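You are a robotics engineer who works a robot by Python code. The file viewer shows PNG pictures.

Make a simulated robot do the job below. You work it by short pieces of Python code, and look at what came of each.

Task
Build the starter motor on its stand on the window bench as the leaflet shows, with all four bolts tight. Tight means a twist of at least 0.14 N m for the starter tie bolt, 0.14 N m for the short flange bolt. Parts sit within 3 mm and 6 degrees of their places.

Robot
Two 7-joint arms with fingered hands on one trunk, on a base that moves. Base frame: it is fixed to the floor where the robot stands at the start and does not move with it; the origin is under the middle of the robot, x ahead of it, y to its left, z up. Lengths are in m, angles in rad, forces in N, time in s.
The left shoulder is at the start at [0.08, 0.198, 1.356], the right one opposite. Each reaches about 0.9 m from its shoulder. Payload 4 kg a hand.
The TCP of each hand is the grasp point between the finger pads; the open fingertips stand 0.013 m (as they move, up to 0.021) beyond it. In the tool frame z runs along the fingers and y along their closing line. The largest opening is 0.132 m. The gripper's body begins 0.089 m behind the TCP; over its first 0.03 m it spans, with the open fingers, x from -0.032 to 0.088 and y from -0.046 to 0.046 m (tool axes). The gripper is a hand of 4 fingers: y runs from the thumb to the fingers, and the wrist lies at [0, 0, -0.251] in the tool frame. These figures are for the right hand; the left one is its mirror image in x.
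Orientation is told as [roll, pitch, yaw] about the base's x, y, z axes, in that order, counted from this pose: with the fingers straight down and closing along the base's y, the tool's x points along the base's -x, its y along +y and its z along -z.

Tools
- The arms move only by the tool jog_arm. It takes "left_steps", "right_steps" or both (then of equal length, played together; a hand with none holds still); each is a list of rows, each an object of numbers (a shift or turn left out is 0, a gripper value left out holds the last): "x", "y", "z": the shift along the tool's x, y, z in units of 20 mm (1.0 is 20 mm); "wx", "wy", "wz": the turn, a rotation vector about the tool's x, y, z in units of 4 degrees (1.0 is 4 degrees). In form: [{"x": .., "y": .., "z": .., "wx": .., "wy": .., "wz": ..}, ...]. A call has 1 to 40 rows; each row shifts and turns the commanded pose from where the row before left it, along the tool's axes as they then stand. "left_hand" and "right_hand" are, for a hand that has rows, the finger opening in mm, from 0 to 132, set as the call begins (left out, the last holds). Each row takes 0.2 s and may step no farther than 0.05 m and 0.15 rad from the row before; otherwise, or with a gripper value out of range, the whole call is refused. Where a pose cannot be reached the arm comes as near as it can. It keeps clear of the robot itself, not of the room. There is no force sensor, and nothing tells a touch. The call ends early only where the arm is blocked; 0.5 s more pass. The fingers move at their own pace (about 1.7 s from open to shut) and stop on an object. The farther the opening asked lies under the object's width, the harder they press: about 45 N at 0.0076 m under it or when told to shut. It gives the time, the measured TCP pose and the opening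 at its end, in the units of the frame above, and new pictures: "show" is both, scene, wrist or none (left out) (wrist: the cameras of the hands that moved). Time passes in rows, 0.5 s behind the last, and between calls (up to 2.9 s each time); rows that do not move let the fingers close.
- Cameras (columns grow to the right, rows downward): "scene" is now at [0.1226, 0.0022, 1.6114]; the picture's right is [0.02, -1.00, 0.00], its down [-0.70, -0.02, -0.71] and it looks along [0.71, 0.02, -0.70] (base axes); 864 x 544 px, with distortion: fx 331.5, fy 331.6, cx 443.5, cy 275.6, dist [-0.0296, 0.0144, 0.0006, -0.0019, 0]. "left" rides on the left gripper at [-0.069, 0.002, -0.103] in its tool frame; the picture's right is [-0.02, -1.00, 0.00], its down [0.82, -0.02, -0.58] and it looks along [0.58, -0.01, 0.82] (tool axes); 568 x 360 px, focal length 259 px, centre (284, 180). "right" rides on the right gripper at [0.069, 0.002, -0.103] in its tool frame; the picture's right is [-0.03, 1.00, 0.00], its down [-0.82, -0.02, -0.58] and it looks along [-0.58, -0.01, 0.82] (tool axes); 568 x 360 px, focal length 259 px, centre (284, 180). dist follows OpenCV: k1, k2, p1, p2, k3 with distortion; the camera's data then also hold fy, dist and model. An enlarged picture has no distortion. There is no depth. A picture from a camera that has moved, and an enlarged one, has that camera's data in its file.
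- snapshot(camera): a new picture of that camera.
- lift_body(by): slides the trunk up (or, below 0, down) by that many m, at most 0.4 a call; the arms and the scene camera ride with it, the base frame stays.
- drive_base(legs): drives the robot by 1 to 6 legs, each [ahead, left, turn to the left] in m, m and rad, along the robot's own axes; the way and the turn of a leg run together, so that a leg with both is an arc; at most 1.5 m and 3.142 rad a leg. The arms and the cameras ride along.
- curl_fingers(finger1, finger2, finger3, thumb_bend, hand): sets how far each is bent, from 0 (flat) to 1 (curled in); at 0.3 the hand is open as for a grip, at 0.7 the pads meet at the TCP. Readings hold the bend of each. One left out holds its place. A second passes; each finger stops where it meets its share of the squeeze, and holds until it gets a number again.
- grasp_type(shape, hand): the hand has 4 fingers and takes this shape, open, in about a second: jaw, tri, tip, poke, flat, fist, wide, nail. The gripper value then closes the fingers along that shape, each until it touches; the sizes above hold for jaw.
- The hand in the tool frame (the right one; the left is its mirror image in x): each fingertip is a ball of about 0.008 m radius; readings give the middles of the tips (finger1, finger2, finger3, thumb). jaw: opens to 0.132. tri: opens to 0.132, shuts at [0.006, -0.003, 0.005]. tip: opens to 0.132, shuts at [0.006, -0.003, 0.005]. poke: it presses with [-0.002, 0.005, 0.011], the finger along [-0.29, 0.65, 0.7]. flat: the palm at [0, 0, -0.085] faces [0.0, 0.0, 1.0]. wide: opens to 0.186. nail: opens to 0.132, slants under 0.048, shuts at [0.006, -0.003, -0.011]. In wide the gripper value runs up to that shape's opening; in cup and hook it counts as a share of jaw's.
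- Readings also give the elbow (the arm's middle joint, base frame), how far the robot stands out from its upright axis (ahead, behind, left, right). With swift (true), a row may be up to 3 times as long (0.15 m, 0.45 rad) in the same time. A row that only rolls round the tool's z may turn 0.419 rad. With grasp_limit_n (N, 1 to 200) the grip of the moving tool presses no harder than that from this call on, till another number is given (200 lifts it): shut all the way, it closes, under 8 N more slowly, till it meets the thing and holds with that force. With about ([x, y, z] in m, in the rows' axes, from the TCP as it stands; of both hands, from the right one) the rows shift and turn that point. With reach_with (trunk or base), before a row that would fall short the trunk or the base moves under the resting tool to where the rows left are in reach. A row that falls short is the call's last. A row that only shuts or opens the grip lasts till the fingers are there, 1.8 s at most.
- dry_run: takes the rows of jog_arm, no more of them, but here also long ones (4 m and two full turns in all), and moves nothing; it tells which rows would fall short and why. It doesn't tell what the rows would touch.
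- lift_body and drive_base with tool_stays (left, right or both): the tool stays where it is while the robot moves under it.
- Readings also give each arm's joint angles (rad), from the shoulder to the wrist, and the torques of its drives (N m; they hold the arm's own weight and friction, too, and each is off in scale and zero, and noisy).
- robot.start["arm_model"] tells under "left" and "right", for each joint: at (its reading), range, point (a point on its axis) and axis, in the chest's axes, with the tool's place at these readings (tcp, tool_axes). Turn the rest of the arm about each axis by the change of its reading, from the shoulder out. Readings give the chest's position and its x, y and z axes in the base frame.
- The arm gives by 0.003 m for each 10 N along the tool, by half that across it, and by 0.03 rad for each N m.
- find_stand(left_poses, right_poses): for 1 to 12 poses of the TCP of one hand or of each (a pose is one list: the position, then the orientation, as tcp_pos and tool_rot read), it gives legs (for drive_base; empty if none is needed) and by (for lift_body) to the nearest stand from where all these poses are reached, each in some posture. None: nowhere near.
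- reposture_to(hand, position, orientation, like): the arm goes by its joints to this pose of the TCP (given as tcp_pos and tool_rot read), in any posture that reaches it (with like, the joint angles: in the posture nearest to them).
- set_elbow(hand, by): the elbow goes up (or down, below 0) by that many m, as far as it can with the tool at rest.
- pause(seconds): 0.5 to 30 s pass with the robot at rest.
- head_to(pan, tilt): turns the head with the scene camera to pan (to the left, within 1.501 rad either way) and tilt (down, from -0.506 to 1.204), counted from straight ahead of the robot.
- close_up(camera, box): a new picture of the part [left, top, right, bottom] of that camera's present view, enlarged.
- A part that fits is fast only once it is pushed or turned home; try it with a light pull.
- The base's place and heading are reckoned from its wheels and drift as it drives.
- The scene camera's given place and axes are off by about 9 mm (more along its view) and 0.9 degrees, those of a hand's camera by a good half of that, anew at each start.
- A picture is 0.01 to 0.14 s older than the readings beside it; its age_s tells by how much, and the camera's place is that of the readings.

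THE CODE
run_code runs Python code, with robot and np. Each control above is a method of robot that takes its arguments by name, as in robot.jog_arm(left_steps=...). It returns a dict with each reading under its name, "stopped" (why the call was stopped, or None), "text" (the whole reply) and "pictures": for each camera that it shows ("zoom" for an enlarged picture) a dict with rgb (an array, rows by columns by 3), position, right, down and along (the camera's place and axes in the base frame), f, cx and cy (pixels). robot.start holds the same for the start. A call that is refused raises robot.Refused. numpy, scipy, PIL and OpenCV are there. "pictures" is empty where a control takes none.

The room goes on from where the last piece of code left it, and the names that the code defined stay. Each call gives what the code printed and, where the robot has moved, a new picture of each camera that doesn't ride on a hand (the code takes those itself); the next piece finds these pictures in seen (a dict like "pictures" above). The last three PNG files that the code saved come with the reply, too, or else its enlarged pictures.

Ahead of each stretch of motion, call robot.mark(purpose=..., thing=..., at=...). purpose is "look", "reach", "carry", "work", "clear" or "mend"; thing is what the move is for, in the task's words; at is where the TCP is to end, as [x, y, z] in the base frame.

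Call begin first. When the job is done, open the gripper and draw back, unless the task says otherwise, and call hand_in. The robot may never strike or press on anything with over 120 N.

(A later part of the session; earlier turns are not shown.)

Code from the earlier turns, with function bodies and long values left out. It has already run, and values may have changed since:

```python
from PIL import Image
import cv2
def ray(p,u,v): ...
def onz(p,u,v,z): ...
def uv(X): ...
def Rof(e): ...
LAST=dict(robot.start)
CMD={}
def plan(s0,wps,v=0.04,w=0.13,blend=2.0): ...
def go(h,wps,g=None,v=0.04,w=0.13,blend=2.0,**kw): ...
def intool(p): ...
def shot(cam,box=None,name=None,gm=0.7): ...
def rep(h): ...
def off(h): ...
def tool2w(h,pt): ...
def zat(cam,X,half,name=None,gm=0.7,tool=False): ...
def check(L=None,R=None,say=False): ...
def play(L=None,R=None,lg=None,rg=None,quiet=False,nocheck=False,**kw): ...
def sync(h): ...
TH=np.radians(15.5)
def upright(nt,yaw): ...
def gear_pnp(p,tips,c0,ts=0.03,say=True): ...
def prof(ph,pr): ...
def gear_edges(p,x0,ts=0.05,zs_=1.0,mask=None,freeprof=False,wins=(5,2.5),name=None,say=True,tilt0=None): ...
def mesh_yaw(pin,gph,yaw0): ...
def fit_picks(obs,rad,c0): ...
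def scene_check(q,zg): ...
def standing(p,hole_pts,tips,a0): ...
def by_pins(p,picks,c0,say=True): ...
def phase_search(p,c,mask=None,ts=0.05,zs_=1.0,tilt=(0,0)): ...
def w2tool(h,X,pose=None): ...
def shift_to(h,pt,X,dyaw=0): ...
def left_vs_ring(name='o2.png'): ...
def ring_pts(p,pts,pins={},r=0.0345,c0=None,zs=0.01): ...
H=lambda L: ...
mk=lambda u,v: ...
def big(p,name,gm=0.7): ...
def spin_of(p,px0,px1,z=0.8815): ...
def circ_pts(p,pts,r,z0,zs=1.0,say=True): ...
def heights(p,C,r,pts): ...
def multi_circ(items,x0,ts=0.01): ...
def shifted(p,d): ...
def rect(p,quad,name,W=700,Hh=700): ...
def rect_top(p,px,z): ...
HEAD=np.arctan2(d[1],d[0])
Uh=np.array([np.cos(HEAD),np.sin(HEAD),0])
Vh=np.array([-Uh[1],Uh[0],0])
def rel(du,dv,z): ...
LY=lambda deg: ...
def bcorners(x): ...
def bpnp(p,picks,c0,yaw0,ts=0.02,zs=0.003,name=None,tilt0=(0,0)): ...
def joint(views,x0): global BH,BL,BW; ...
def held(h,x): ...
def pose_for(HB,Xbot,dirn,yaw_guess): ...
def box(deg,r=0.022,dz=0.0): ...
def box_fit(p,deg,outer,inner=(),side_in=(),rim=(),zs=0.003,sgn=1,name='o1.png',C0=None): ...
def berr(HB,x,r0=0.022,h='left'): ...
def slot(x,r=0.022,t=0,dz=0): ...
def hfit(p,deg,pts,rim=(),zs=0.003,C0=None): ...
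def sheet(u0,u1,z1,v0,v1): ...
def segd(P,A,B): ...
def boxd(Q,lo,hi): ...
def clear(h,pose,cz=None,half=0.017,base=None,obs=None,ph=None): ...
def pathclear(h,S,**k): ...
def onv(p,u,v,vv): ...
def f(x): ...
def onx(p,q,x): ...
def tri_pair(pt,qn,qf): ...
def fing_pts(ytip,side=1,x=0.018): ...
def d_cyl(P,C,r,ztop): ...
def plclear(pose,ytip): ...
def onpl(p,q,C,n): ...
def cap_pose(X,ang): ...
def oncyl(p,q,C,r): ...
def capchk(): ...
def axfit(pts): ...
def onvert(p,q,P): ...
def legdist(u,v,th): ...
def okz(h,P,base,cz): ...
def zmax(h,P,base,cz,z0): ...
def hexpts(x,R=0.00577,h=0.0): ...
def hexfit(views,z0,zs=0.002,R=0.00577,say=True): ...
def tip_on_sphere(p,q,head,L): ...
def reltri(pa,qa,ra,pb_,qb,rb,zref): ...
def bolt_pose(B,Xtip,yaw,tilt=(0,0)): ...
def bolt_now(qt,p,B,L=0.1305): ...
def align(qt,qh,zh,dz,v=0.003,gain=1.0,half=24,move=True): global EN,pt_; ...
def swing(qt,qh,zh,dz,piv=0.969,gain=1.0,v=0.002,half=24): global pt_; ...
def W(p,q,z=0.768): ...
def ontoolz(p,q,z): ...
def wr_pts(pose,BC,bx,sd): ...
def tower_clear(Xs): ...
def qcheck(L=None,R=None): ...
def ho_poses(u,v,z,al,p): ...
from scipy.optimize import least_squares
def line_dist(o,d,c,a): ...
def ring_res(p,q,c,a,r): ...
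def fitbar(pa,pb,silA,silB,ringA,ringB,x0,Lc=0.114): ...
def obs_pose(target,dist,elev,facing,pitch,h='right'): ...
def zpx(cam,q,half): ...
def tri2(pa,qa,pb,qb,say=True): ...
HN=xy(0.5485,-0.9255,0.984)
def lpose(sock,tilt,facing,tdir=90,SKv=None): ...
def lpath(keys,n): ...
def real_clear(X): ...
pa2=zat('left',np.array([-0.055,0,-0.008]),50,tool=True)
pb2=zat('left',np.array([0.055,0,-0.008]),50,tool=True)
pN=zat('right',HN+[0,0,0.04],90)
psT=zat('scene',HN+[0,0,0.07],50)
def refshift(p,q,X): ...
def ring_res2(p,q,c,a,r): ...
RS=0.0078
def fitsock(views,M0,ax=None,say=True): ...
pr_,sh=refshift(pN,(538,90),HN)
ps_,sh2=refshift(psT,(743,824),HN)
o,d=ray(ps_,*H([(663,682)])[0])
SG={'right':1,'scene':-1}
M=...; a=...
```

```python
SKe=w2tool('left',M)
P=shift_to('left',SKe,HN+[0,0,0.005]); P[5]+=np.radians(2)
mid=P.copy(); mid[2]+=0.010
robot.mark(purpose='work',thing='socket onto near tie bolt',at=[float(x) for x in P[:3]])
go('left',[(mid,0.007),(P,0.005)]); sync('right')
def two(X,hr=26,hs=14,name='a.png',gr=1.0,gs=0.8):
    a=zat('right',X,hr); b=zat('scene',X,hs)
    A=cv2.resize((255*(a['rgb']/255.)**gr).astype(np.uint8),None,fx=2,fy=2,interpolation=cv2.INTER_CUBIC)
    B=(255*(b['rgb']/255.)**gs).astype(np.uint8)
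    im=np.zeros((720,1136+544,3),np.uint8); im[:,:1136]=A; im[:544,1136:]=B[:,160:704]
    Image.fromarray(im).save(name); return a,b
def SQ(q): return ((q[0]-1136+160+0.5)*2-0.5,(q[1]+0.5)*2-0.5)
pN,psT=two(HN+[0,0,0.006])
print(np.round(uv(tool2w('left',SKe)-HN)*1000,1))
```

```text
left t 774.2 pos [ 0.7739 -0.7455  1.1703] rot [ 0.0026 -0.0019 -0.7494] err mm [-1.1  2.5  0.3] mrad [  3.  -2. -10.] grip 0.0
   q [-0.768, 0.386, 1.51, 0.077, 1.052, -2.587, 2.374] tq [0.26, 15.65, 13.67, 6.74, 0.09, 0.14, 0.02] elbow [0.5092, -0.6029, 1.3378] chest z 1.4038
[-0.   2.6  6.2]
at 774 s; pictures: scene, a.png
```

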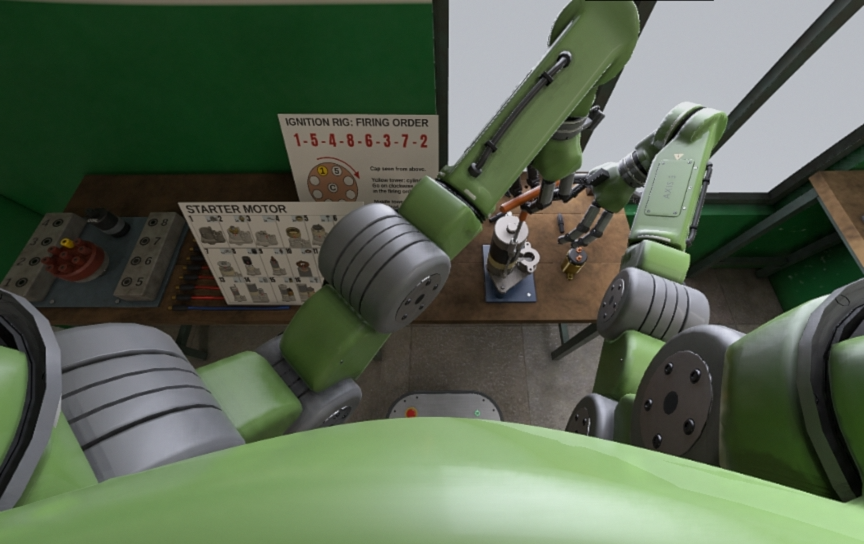

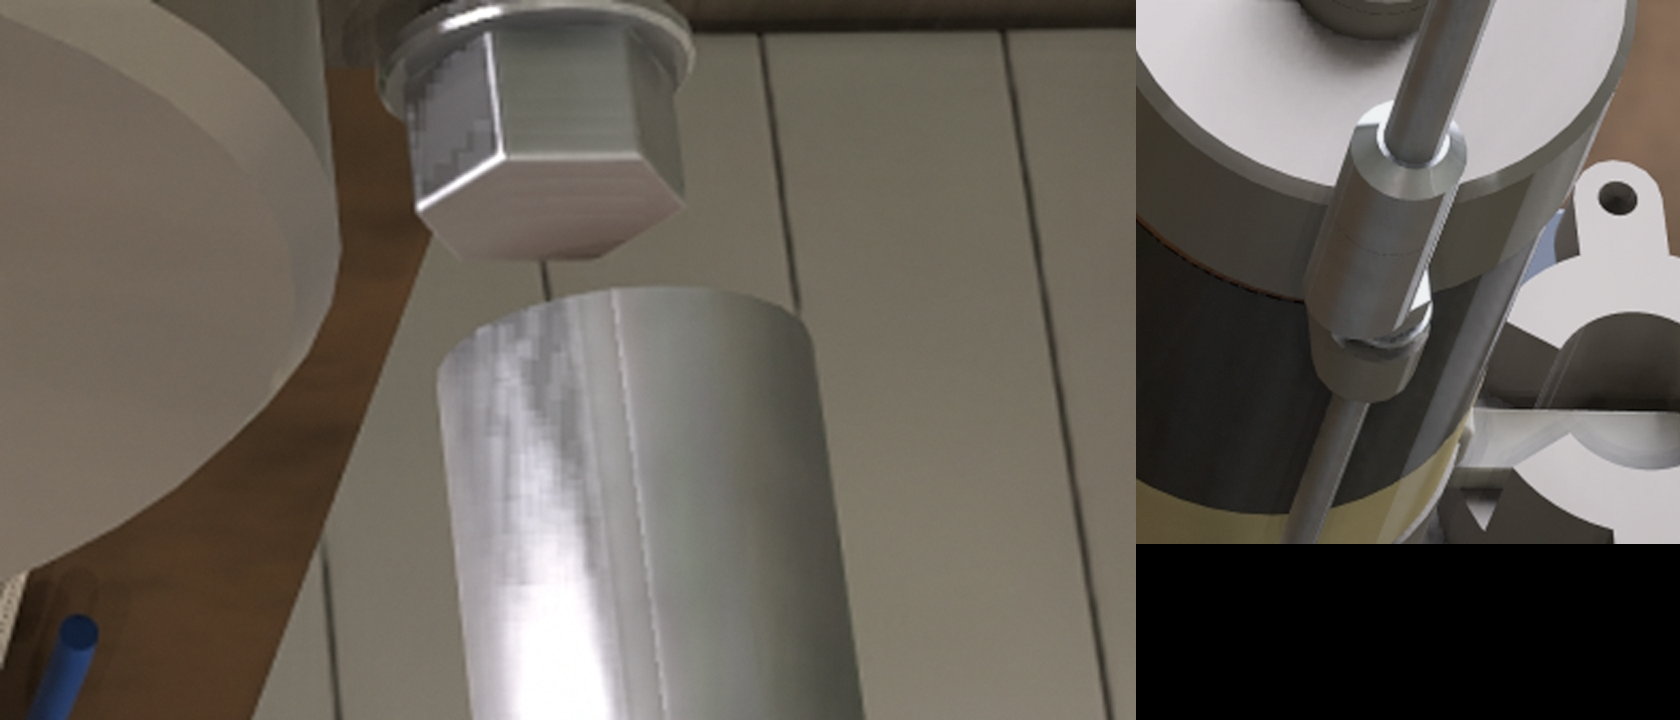

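```python
EAR=onz(ps_,*H([(988,731)])[0],0.861); print('ear',uv(EAR))
def meas_sock(pN,psT,hq,Hd,rs,rr,eq,ss,sh,sr,z=0.006,EARp=None):
    pr_,_=refshift(pN,hq,Hd); ps2,_=refshift(psT,SQ(eq),EAR if EARp is None else EARp)
    M,a=fitsock([(pr_,rs,[],rr),(ps2,[SQ(q) for q in ss],[SQ(q) for q in sh],[SQ(q) for q in sr])],Hd+[0,0,z])
    print('mouth rel head uvz mm',np.round(uv(M-Hd)*1000,1),'axis',np.round(uv(a),3),'in tool',np.round(w2tool('left',M)*1000,1)); return M,a
M,a=meas_sock(pN,psT,(551,207),HN,[(438,385),(814,350),(474,715),(865,715)],[(655,286),(520,313),(770,303)],(1617,198),[(1306,278),(1410,306),(1351,152),(1465,165)],[(1432,5),(1494,10)],[(1360,335)])
```

```text
ear [ 0.6315 -0.9945  0.861 ]
res [ 0.1   0.34  0.15  0.27  0.11  0.    0.08 -0.02 -0.25 -0.22 -0.21 -0.21 -0.22 -0.3  -0.05] r 7.63
mouth rel head uvz mm [-3.6  6.2  4.5] axis [-0.007  0.013  1.   ] in tool [  6.2   1.2 181.8]
at 774 s; pictures: none, as the robot has not moved
```

```python
SKe=w2tool('left',M)
P=shift_to('left',SKe,HN+[0,0,0.0035])
go('left',[P],v=0.003); sync('right')
pN,psT=two(HN+[0,0,0.004])
print(np.round(uv(tool2w('left',SKe)-HN)*1000,1))
```

```text
left t 775.6 pos [ 0.7782 -0.7506  1.1691] rot [ 0.0027 -0.0004 -0.7491] err mm [-1.9  2.4  0.1] mrad [  3.  -0. -10.] grip 0.0
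   q [-0.773, 0.419, 1.47, 0.077, 1.04, -2.573, 2.368] tq [0.63, 16.35, 13.71, 6.83, 0.03, 0.18, 0.01] elbow [0.5147, -0.6077, 1.3383] chest z 1.4038
[-0.9  0.3  3.3]
at 776 s; pictures: scene, a.png
```

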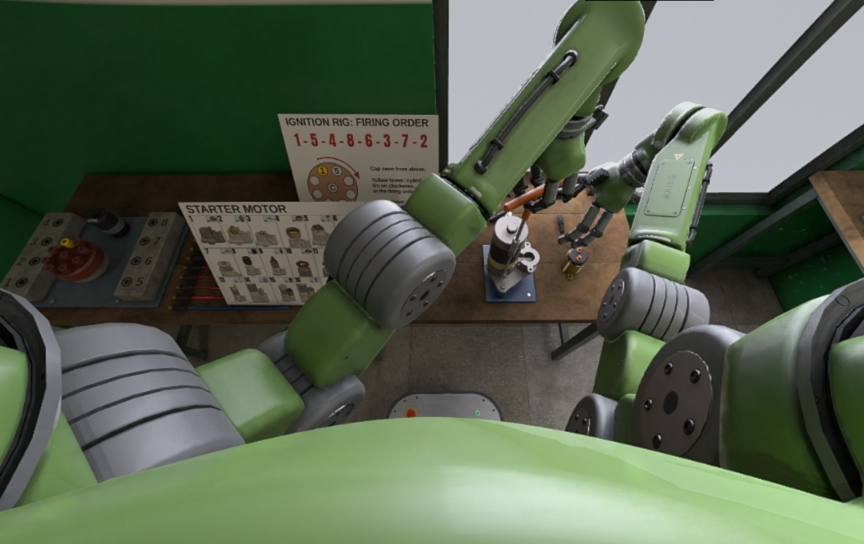

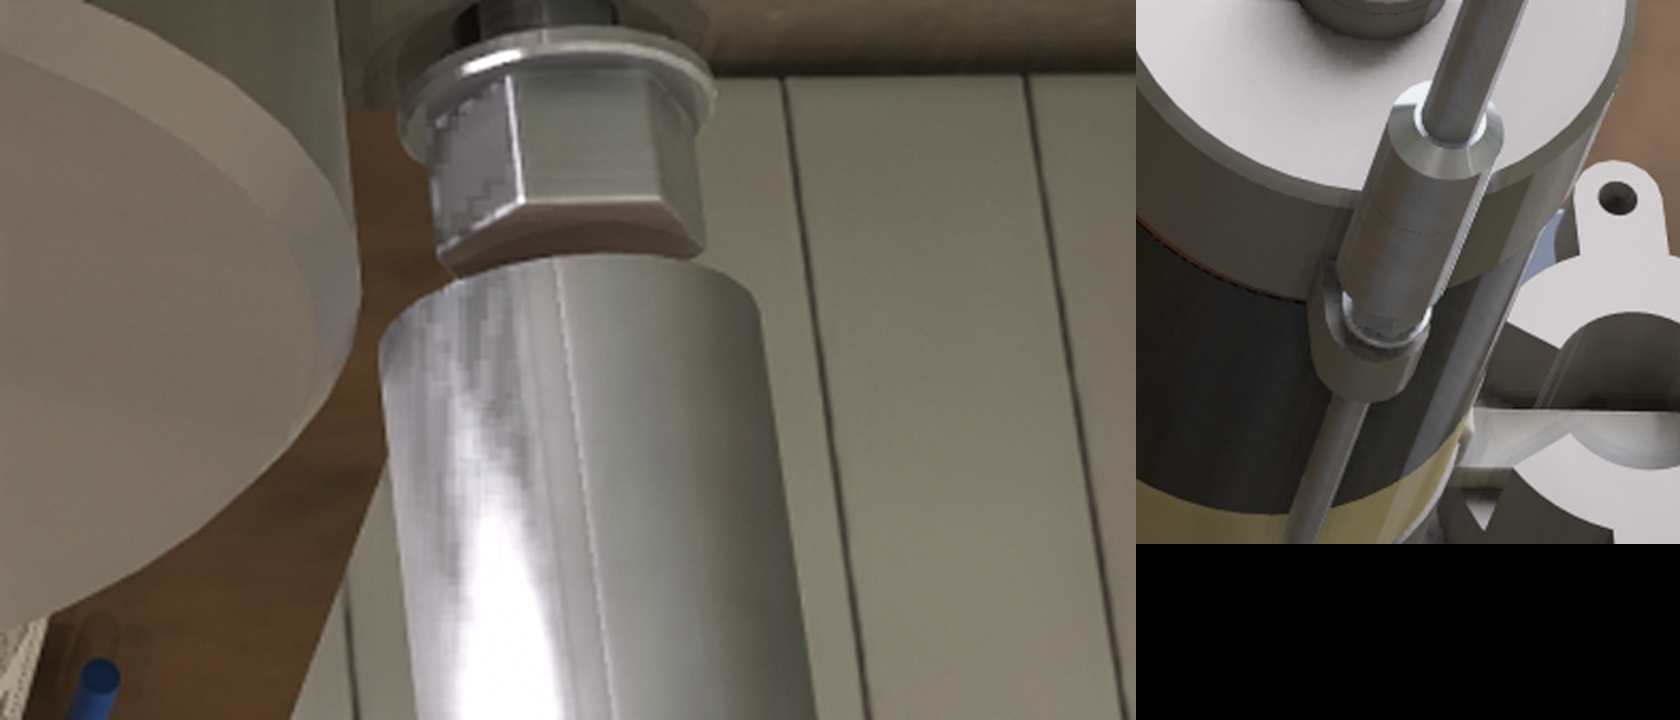

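```python
M,a=meas_sock(pN,psT,(571,250),HN,[(379,355),(761,320),(418,715),(818,715)],[(600,254),(470,277),(720,272)],(1617,198),[(1337,268),(1444,292),(1389,130),(1502,145)],[(1465,5),(1526,10)],[(1392,322)])
rep('left')
```

```text
res [ 0.36 -0.12  0.22  0.06 -0.17 -0.1  -0.12 -0.21  0.   -0.38 -0.28 -0.27 -0.23  0.6  -0.02] r 7.73
mouth rel head uvz mm [0.1 0.9 3.4] axis [0.002 0.003 1.   ] in tool [  6.1   2.4 181.6]
left t 775.6 pos [ 0.7782 -0.7506  1.1691] rot [ 0.0027 -0.0004 -0.7491] err mm [-1.9  2.4  0.1] mrad [  3.  -0. -10.] grip 0.0
   q [-0.773, 0.419, 1.47, 0.077, 1.04, -2.573, 2.368] tq [0.63, 16.35, 13.71, 6.83, 0.03, 0.18, 0.01] elbow [0.5147, -0.6077, 1.3383] chest z 1.4038
at 776 s; pictures: none, as the robot has not moved
```

```python
SKe=w2tool('left',M)
P=CMD['left'].copy(); P[:3]+=-0.0007*Vh; m=P.copy(); m[2]-=0.002; P[2]-=0.0105
go('left',[(m,0.002),(P,0.003)]); sync('right')
pN,psT=two(HN+[0,0,0.002])
print(np.round(uv(tool2w('left',SKe)-HN)*1000,1))
```

```text
left t 777.1 pos [ 0.7784 -0.7518  1.1606] rot [ 0.003  -0.0014 -0.7494] err mm [-1.8  1.9  2.1] mrad [  3.  -1. -10.] grip 0.0
   q [-0.775, 0.4, 1.456, 0.101, 1.019, -2.548, 2.349] tq [0.24, 15.93, 13.08, 6.51, 0.05, 0.11, 0.04] elbow [0.5166, -0.6048, 1.329] chest z 1.4039
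[ 0.2 -0.4 -5.1]
at 777 s; pictures: scene, a.png
```

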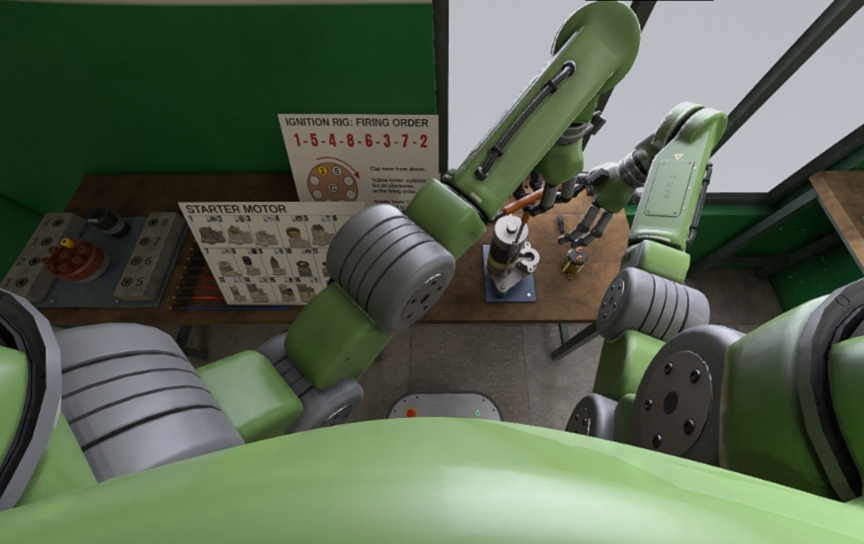

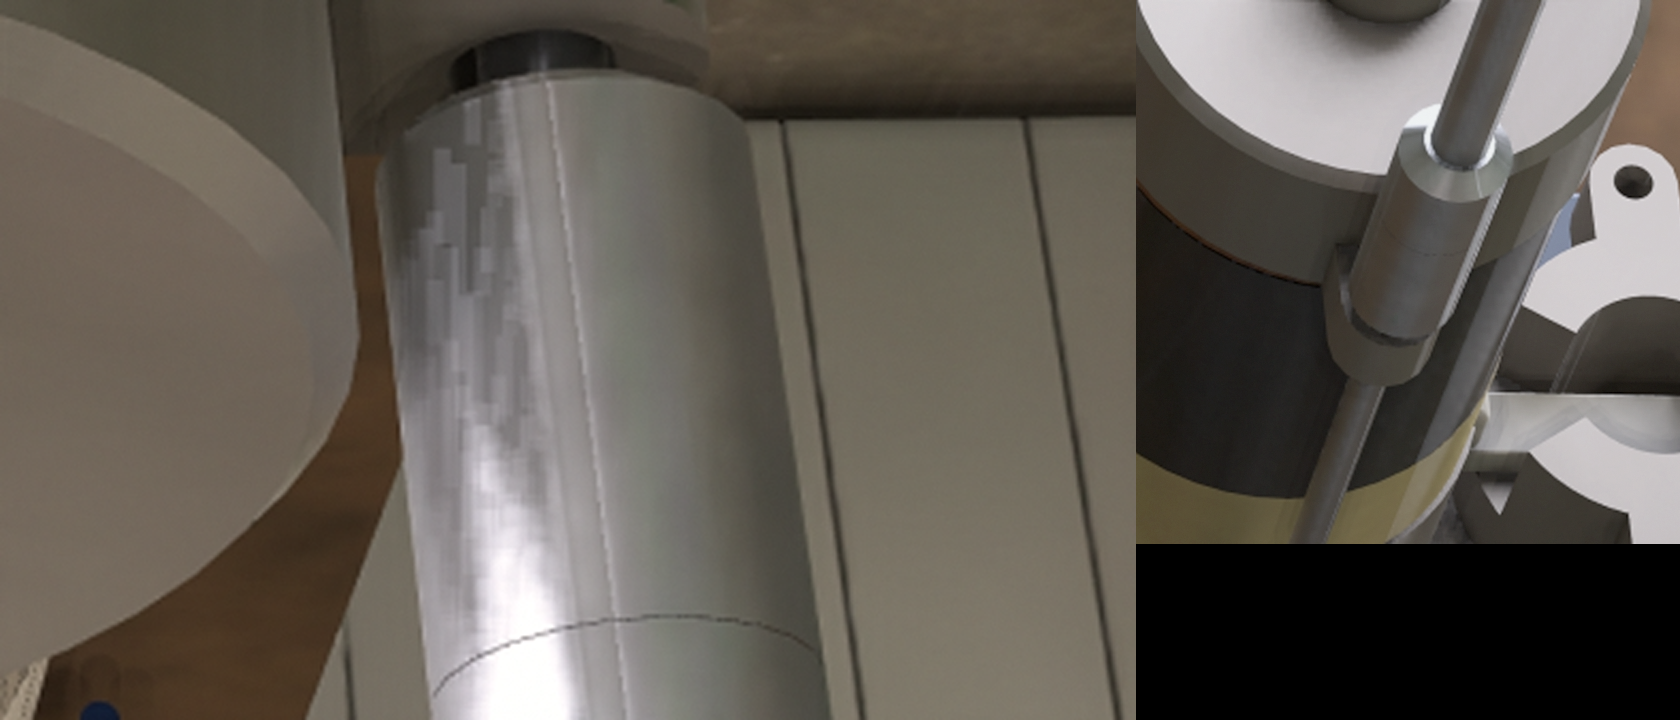

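```python
SKt=np.array([0.0064,0.0006,0.0])
def roll_states(P0,deg,dz=0.0,w=0.33,blend=2.0,piv=None):
    piv=SKt if piv is None else piv
    ang=np.radians(deg); n=int(np.ceil(abs(ang)/w+blend)); C=P0[:3]+Rof(P0[3:])@piv; out=[]
    for k in range(1,n+1):
        f=np.clip(np.linspace(k-blend,k,21)/(n-blend),0,1).mean() if k<n else 1.0
        e=P0[3:].copy(); e[2]+=f*ang
        out.append(np.r_[C-Rof(e)@piv+[0,0,dz*f],e])
    return np.array(out)
S=roll_states(CMD['left'],-298,dz=-0.002)
robot.mark(purpose='work',thing='turn near tie bolt with the wrench',at=[float(x) for x in S[-1][:3]])
play(L=S,swift=True); sync('right')
pN,psT=two(HN+[0,0,-0.004])
pl=shot('left'); big(pl,'l.png'); print(LAST['left_fingertips'])
```

```text
left t 781.2 pos [ 0.78   -0.7464  1.1578] rot [-0.0037 -0.0024  0.3339] err mm [-2.1  1.   1.4] mrad [-4. -2. -9.] grip 0.0034
   q [-0.761, 0.351, 1.258, 0.445, 1.244, -2.805, -2.642] tq [0.57, 15.91, 13.55, 6.3, -0.02, 0.16, 0.09] elbow [0.5229, -0.6054, 1.2989] chest z 1.4159
[[-0.0181, 0.0101, 0.0049], [0.0176, 0.0092, 0.0053], [0.0182, -0.0101, 0.0051], [-0.0191, -0.0097, 0.0045]]
at 781 s; pictures: scene, a.png, l.png
```

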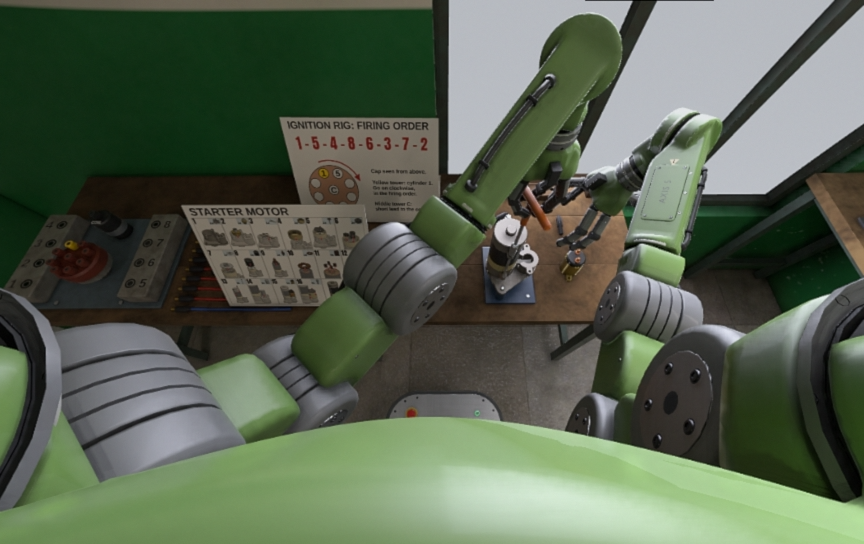

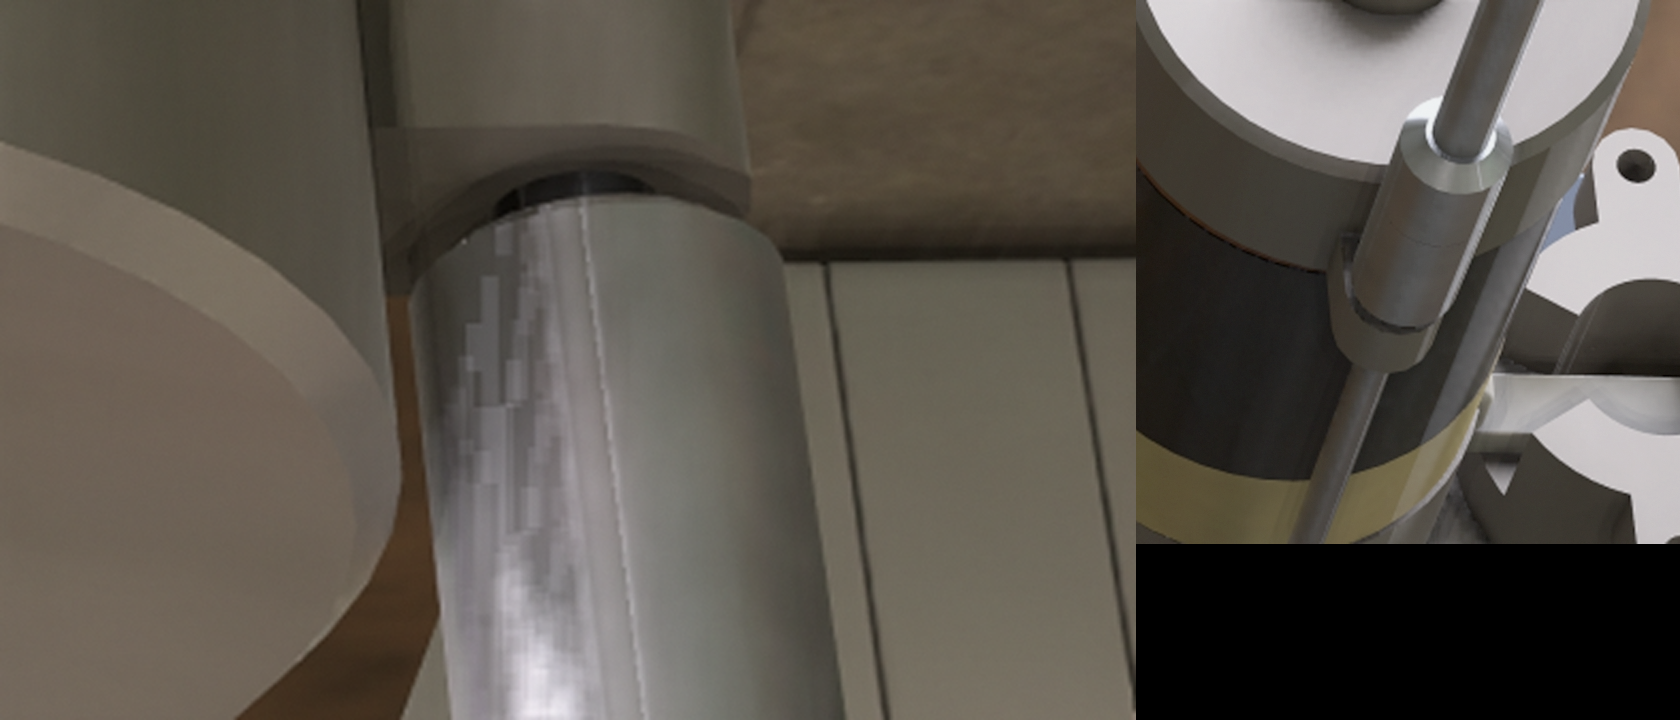

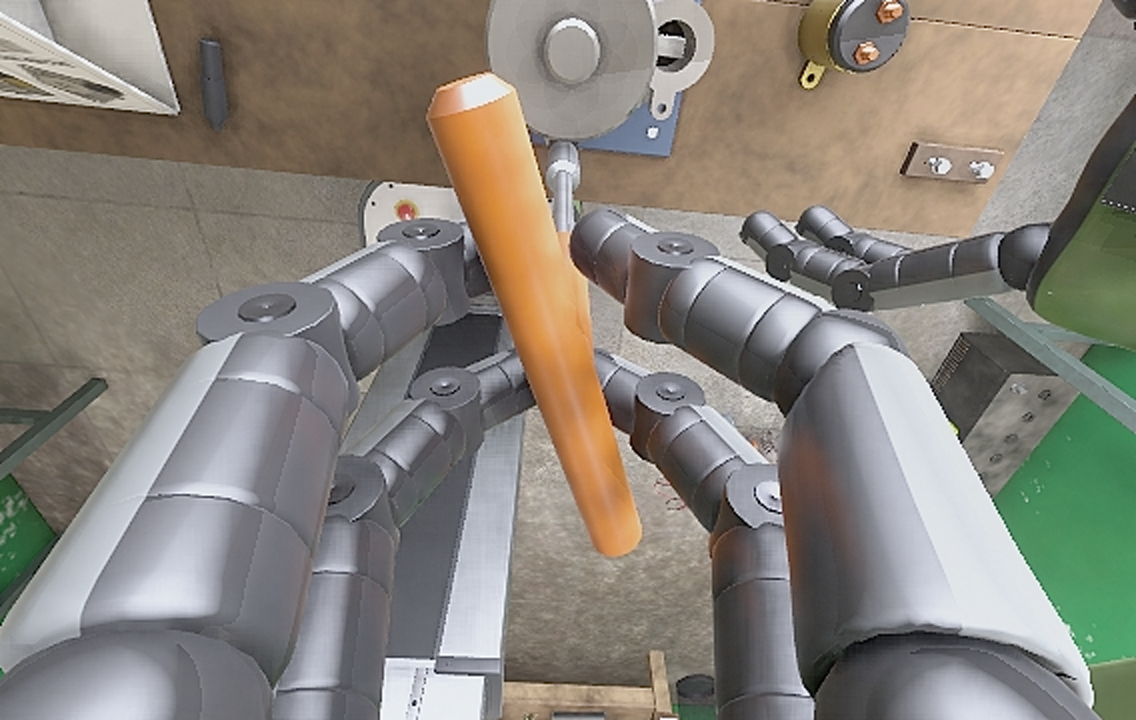

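```python
def barang(pl,q1,q2,z=-0.007):
    p=intool(pl); A=ontoolz(p,q1,z); B=ontoolz(p,q2,z); d=B-A
    print('bar centre',np.round((A+B)/2*1000,1),'len',round(np.linalg.norm(d)*1000,1),'angle about tool z',round(np.degrees(np.arctan2(d[1],d[0])),1)); return np.degrees(np.arctan2(d[1],d[0]))
lam=barang(pl,(470,88),(618,538))
facing=lambda: np.degrees(CMD['left'][5]+off('left')[5]-HEAD)+180
print('facing',facing(),'bar dir',facing()-lam, 'HEAD-TH',np.degrees(HEAD-TH))
```

```text
bar centre [ 8.  -1.8 -7. ] len 120.0 angle about tool z -16.0
facing -176.52423098516385 bar dir -160.51703146897245 HEAD-TH 0.15323830640669453
at 781 s; pictures: none, as the robot has not moved
```

```python
def back_states(P0,lam,total,lift=0.014,w=0.38,end_shift=None):
    """ease back by lam, lift, roll back the rest"""
    C=P0[:3]+Rof(P0[3:])@SKt; rest=np.radians(total-lam)
    T=np.cumsum([0,1.5,3.0,rest/w]); Y=np.array([0,np.radians(lam),np.radians(lam),np.radians(total)]); Z=np.array([0,0,lift,lift])
    b=1.5; n=int(np.ceil(T[-1]+b)); T=T*(n-b)/T[-1]; out=[]
    es=np.zeros(3) if end_shift is None else np.asarray(end_shift)
    for k in range(1,n+1):
        ts=np.linspace(k-b,k,21) if k<n else np.array([n])
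        e=P0[3:].copy(); e[2]+=np.interp(ts,T,Y).mean(); f=np.interp(ts,T,[0,0,0,1]).mean()
        out.append(np.r_[C-Rof(e)@SKt+[0,0,np.interp(ts,T,Z).mean()]+f*es,e])
    return np.array(out)
S=back_states(CMD['left'],16,16+300+6)
S=np.vstack([CMD['left'],S])
print(len(S),check(L=S,say=False))
robot.mark(purpose='work',thing='reset wrench on near tie bolt',at=[float(x) for x in S[-1][:3]])
play(L=S,lg=0,swift=True); sync('right')
pN,psT=two(HN+[0,0,0.004])
pl=shot('left'); big(pl,'l.png'); print(LAST['left_fingertips'])
```

```text
22 True
left t 786.0 pos [ 0.7805 -0.7487  1.1711] rot [-0.0045 -0.0065 -0.322 ] err mm [-1.3  2.8  0.7] mrad [-4. -6. -2.] grip 0.001
   q [-0.766, 0.389, 1.443, 0.141, 1.045, -2.573, 2.789] tq [0.35, 15.34, 13.41, 6.83, -0.03, 0.16, -0.01] elbow [0.5175, -0.6048, 1.3361] chest z 1.4144
[[-0.0182, 0.0051, 0.0039], [0.018, 0.003, 0.0033], [0.0184, -0.0027, 0.0029], [-0.0187, 0.0012, -0.0001]]
at 786 s; pictures: scene, a.png, l.png
```

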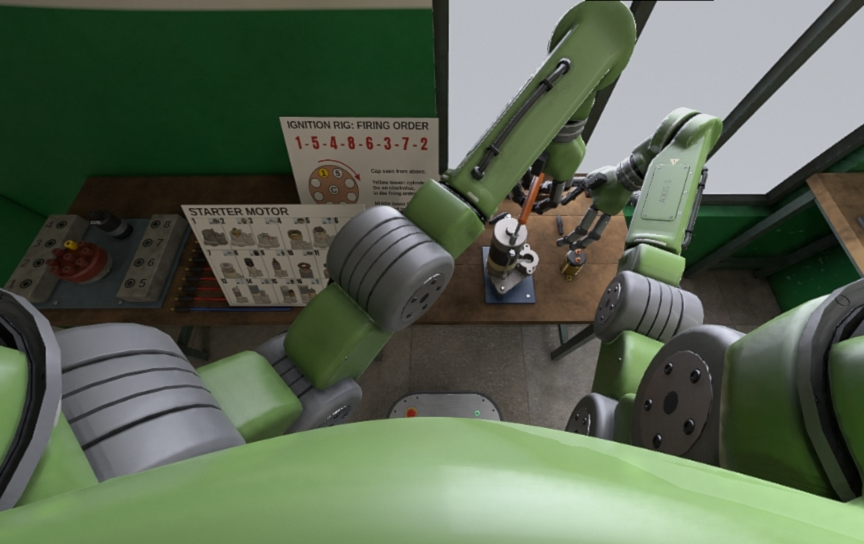

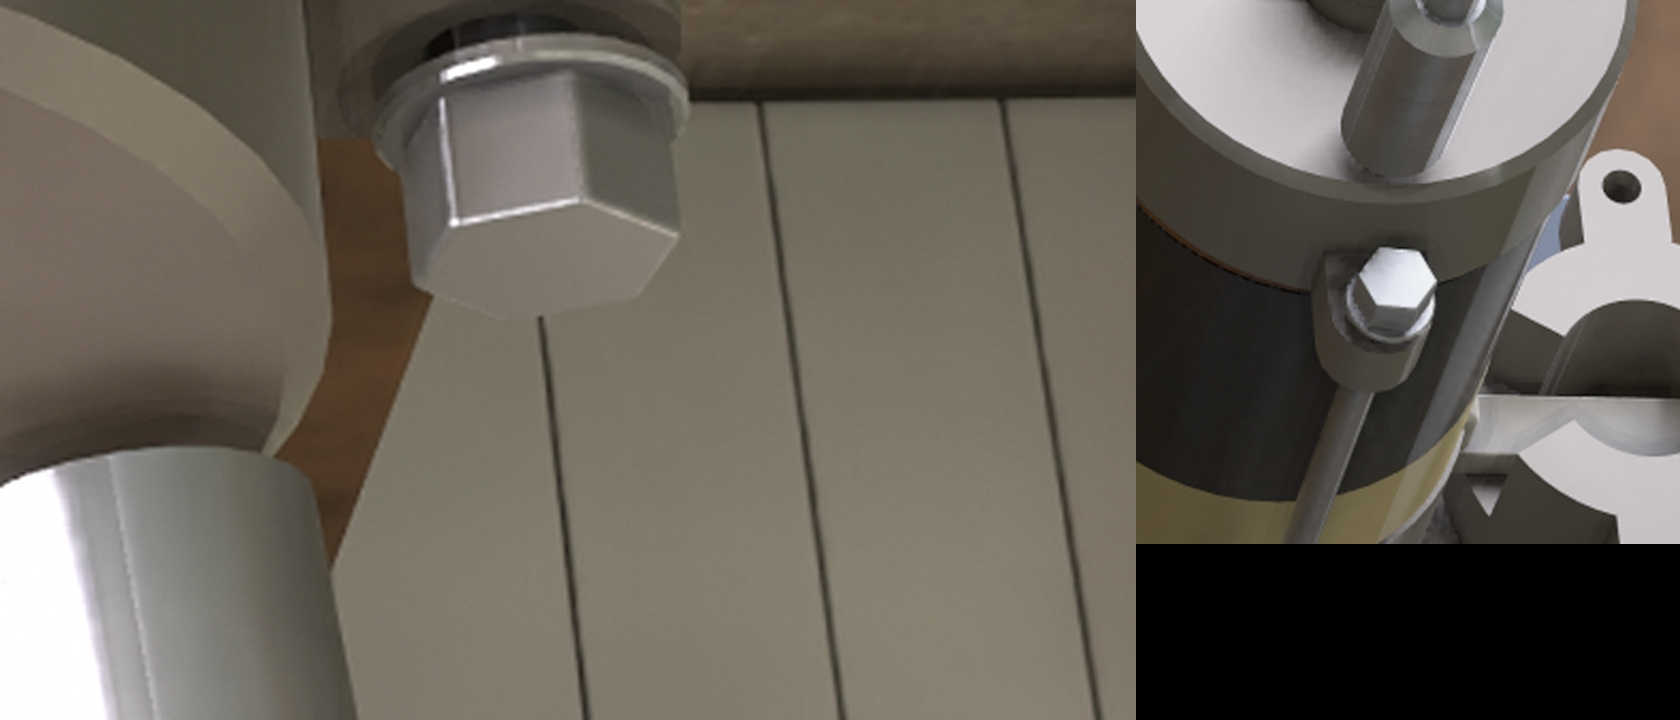

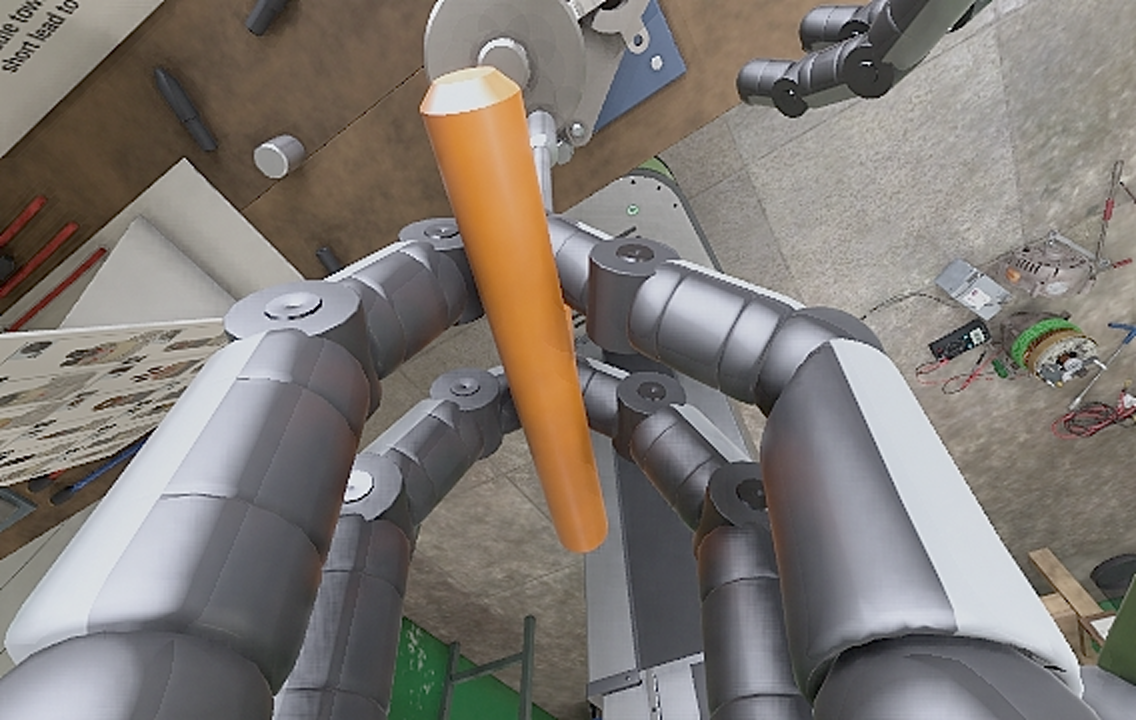

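```python
hn=[(415,286),(455,223),(581,200),(680,236),(640,295),(510,318)]
pr_,_=refshift(pN,np.mean(hn,0),HN-[0,0,0.0008]); hexfit([(pr_,hn)],HN[2]-0.0008,0.0002)
ps2,_=refshift(psT,SQ((1621,186)),EAR)
hexfit([(ps2,[SQ(q) for q in [(1378,247),(1417,249),(1437,280),(1418,308),(1378,306),(1358,275)]])],HN[2]-0.0008,0.0002)
lam=barang(pl,(468,84),(585,533),z=-0.008); print('facing',facing(),'bar dir',facing()-lam)
pN2=zat('right',HN+0.015*Uh+[0,0,0.02],50); big(pN2,'a.png',1.0)
psT2=zat('scene',HN+[0,0,0.05],40); big(psT2,'b.png')
```

```text
hex [ 0.7757 -0.7449  0.983 ] [ 0.5484 -0.9251] corner dir 22.7 res 0.33
hex [ 0.7759 -0.7452  0.9832] [ 0.5485 -0.9254] corner dir 25.6 res 0.2
bar centre [ 6.   3.1 -8. ] len 115.0 angle about tool z -11.8
facing 145.8973621243498 bar dir 157.6678828668096
at 786 s; pictures: a.png, b.png
```

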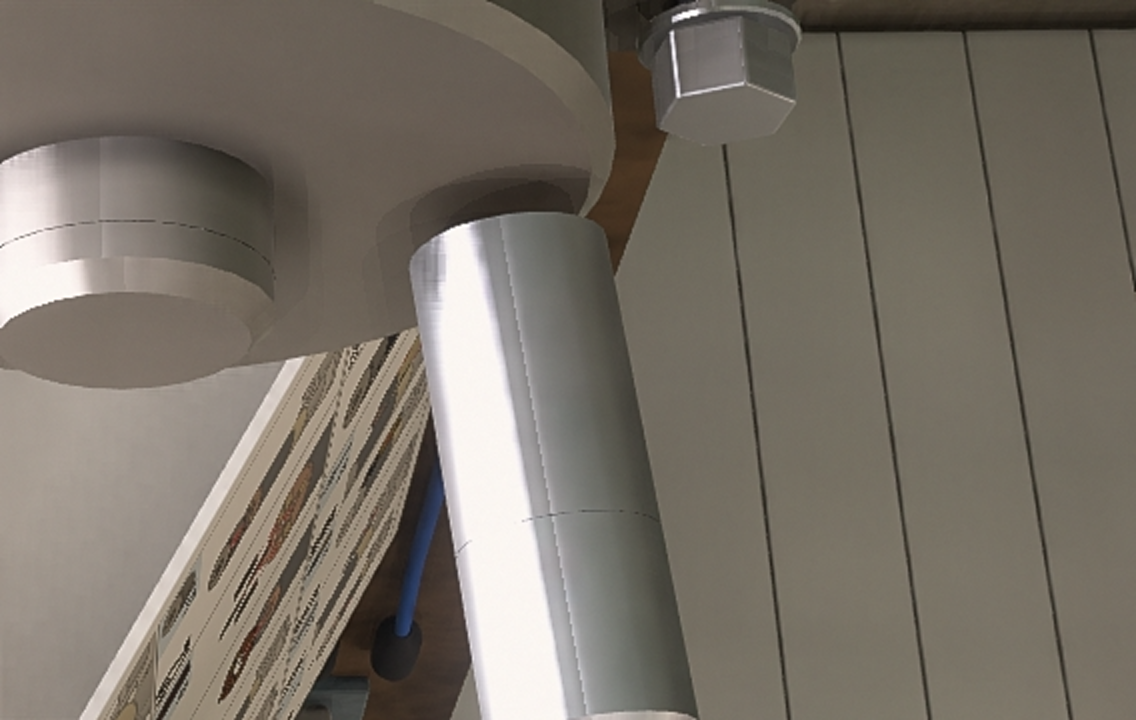

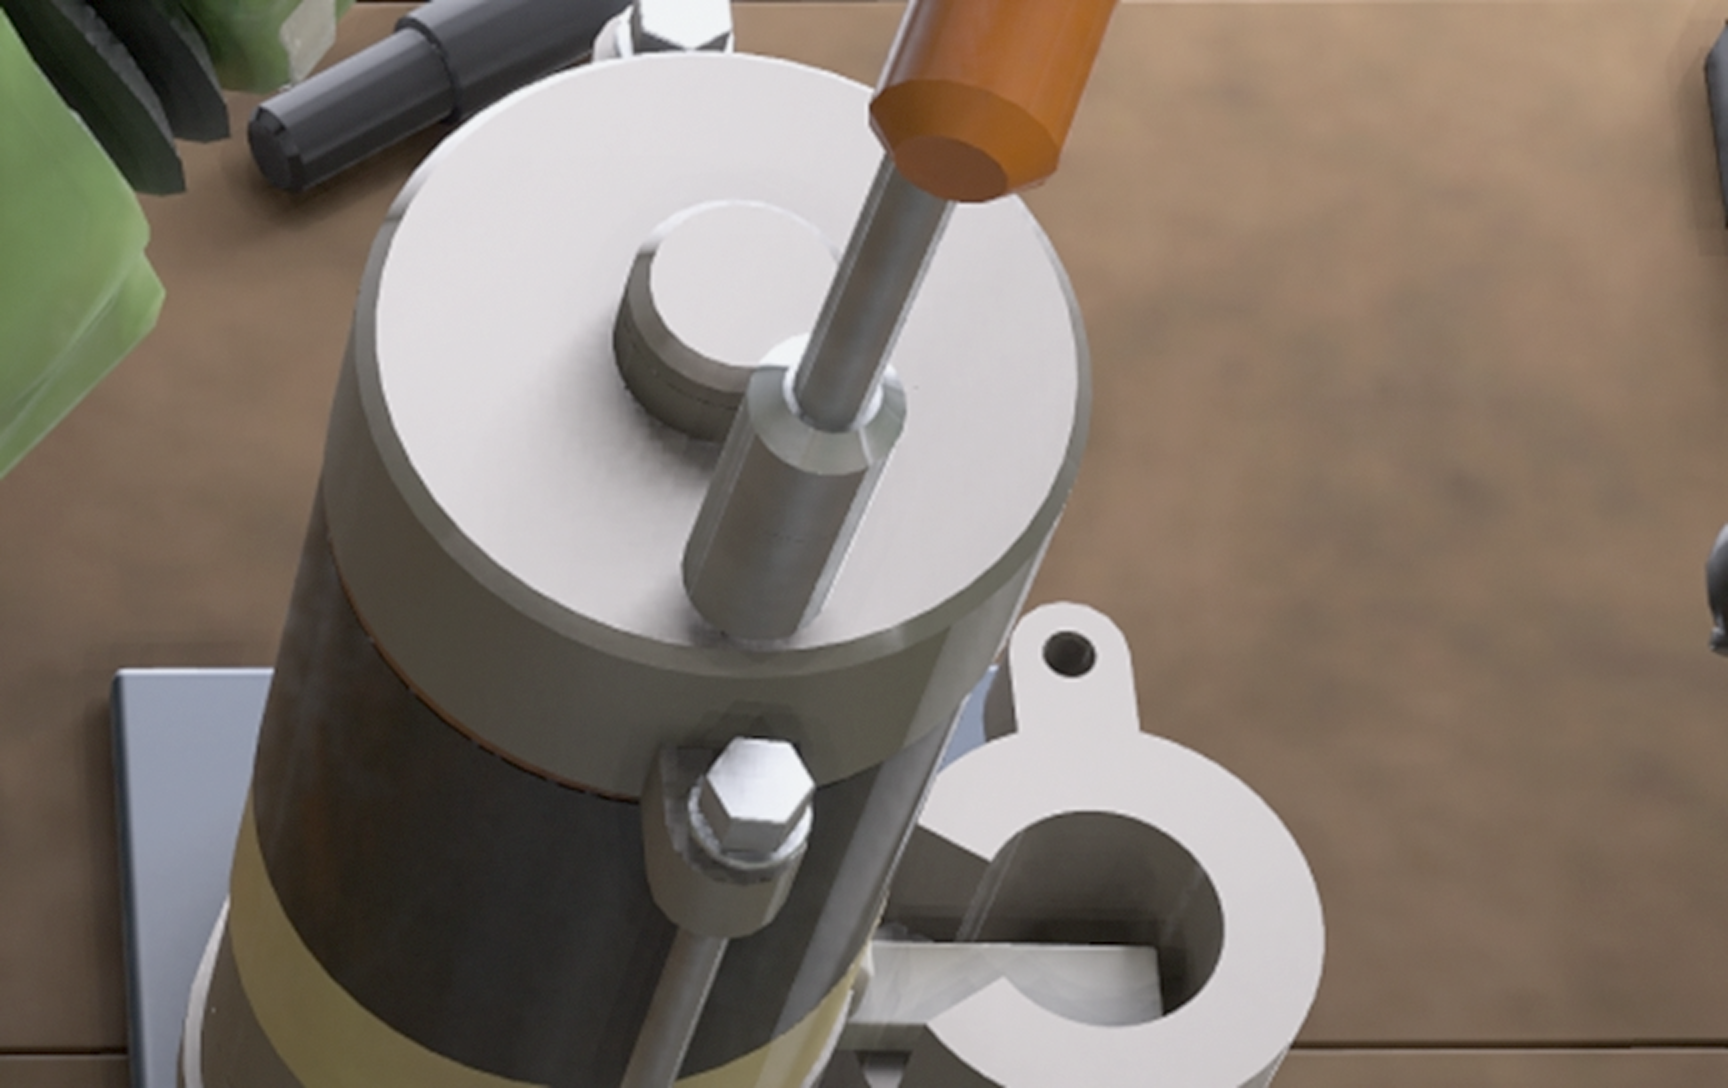

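```python
P=CMD['left'].copy(); P[2]+=0.006; P[5]-=np.radians(2)
robot.mark(purpose='mend',thing='reseat wrench bar in the fingers',at=[float(x) for x in P[:3]])
S=plan(CMD['left'],[P],v=0.004,blend=1.0); S=np.vstack([S,S[-1:],S[-1:]])
play(L=S,lg=4); sync('right')
pN,psT=two(HN+[0,0,0.006],hr=34)
pl=shot('left'); big(pl,'l.png'); print(LAST['left_fingertips'])
```

```text
left t 787.2 pos [ 0.7805 -0.749   1.1769] rot [-0.0052 -0.0043 -0.358 ] err mm [-1.3  2.6  0.4] mrad [-5. -4. -3.] grip 0.0044
   q [-0.766, 0.407, 1.445, 0.126, 1.059, -2.59, 2.768] tq [0.2, 15.96, 13.96, 6.57, 0.03, 0.08, 0.08] elbow [0.5186, -0.603, 1.3382] chest z 1.4145
[[-0.0173, 0.0096, 0.0052], [0.018, 0.0112, 0.0053], [0.0183, -0.0106, 0.0046], [-0.0184, -0.0094, 0.0052]]
at 787 s; pictures: scene, a.png, l.png
```

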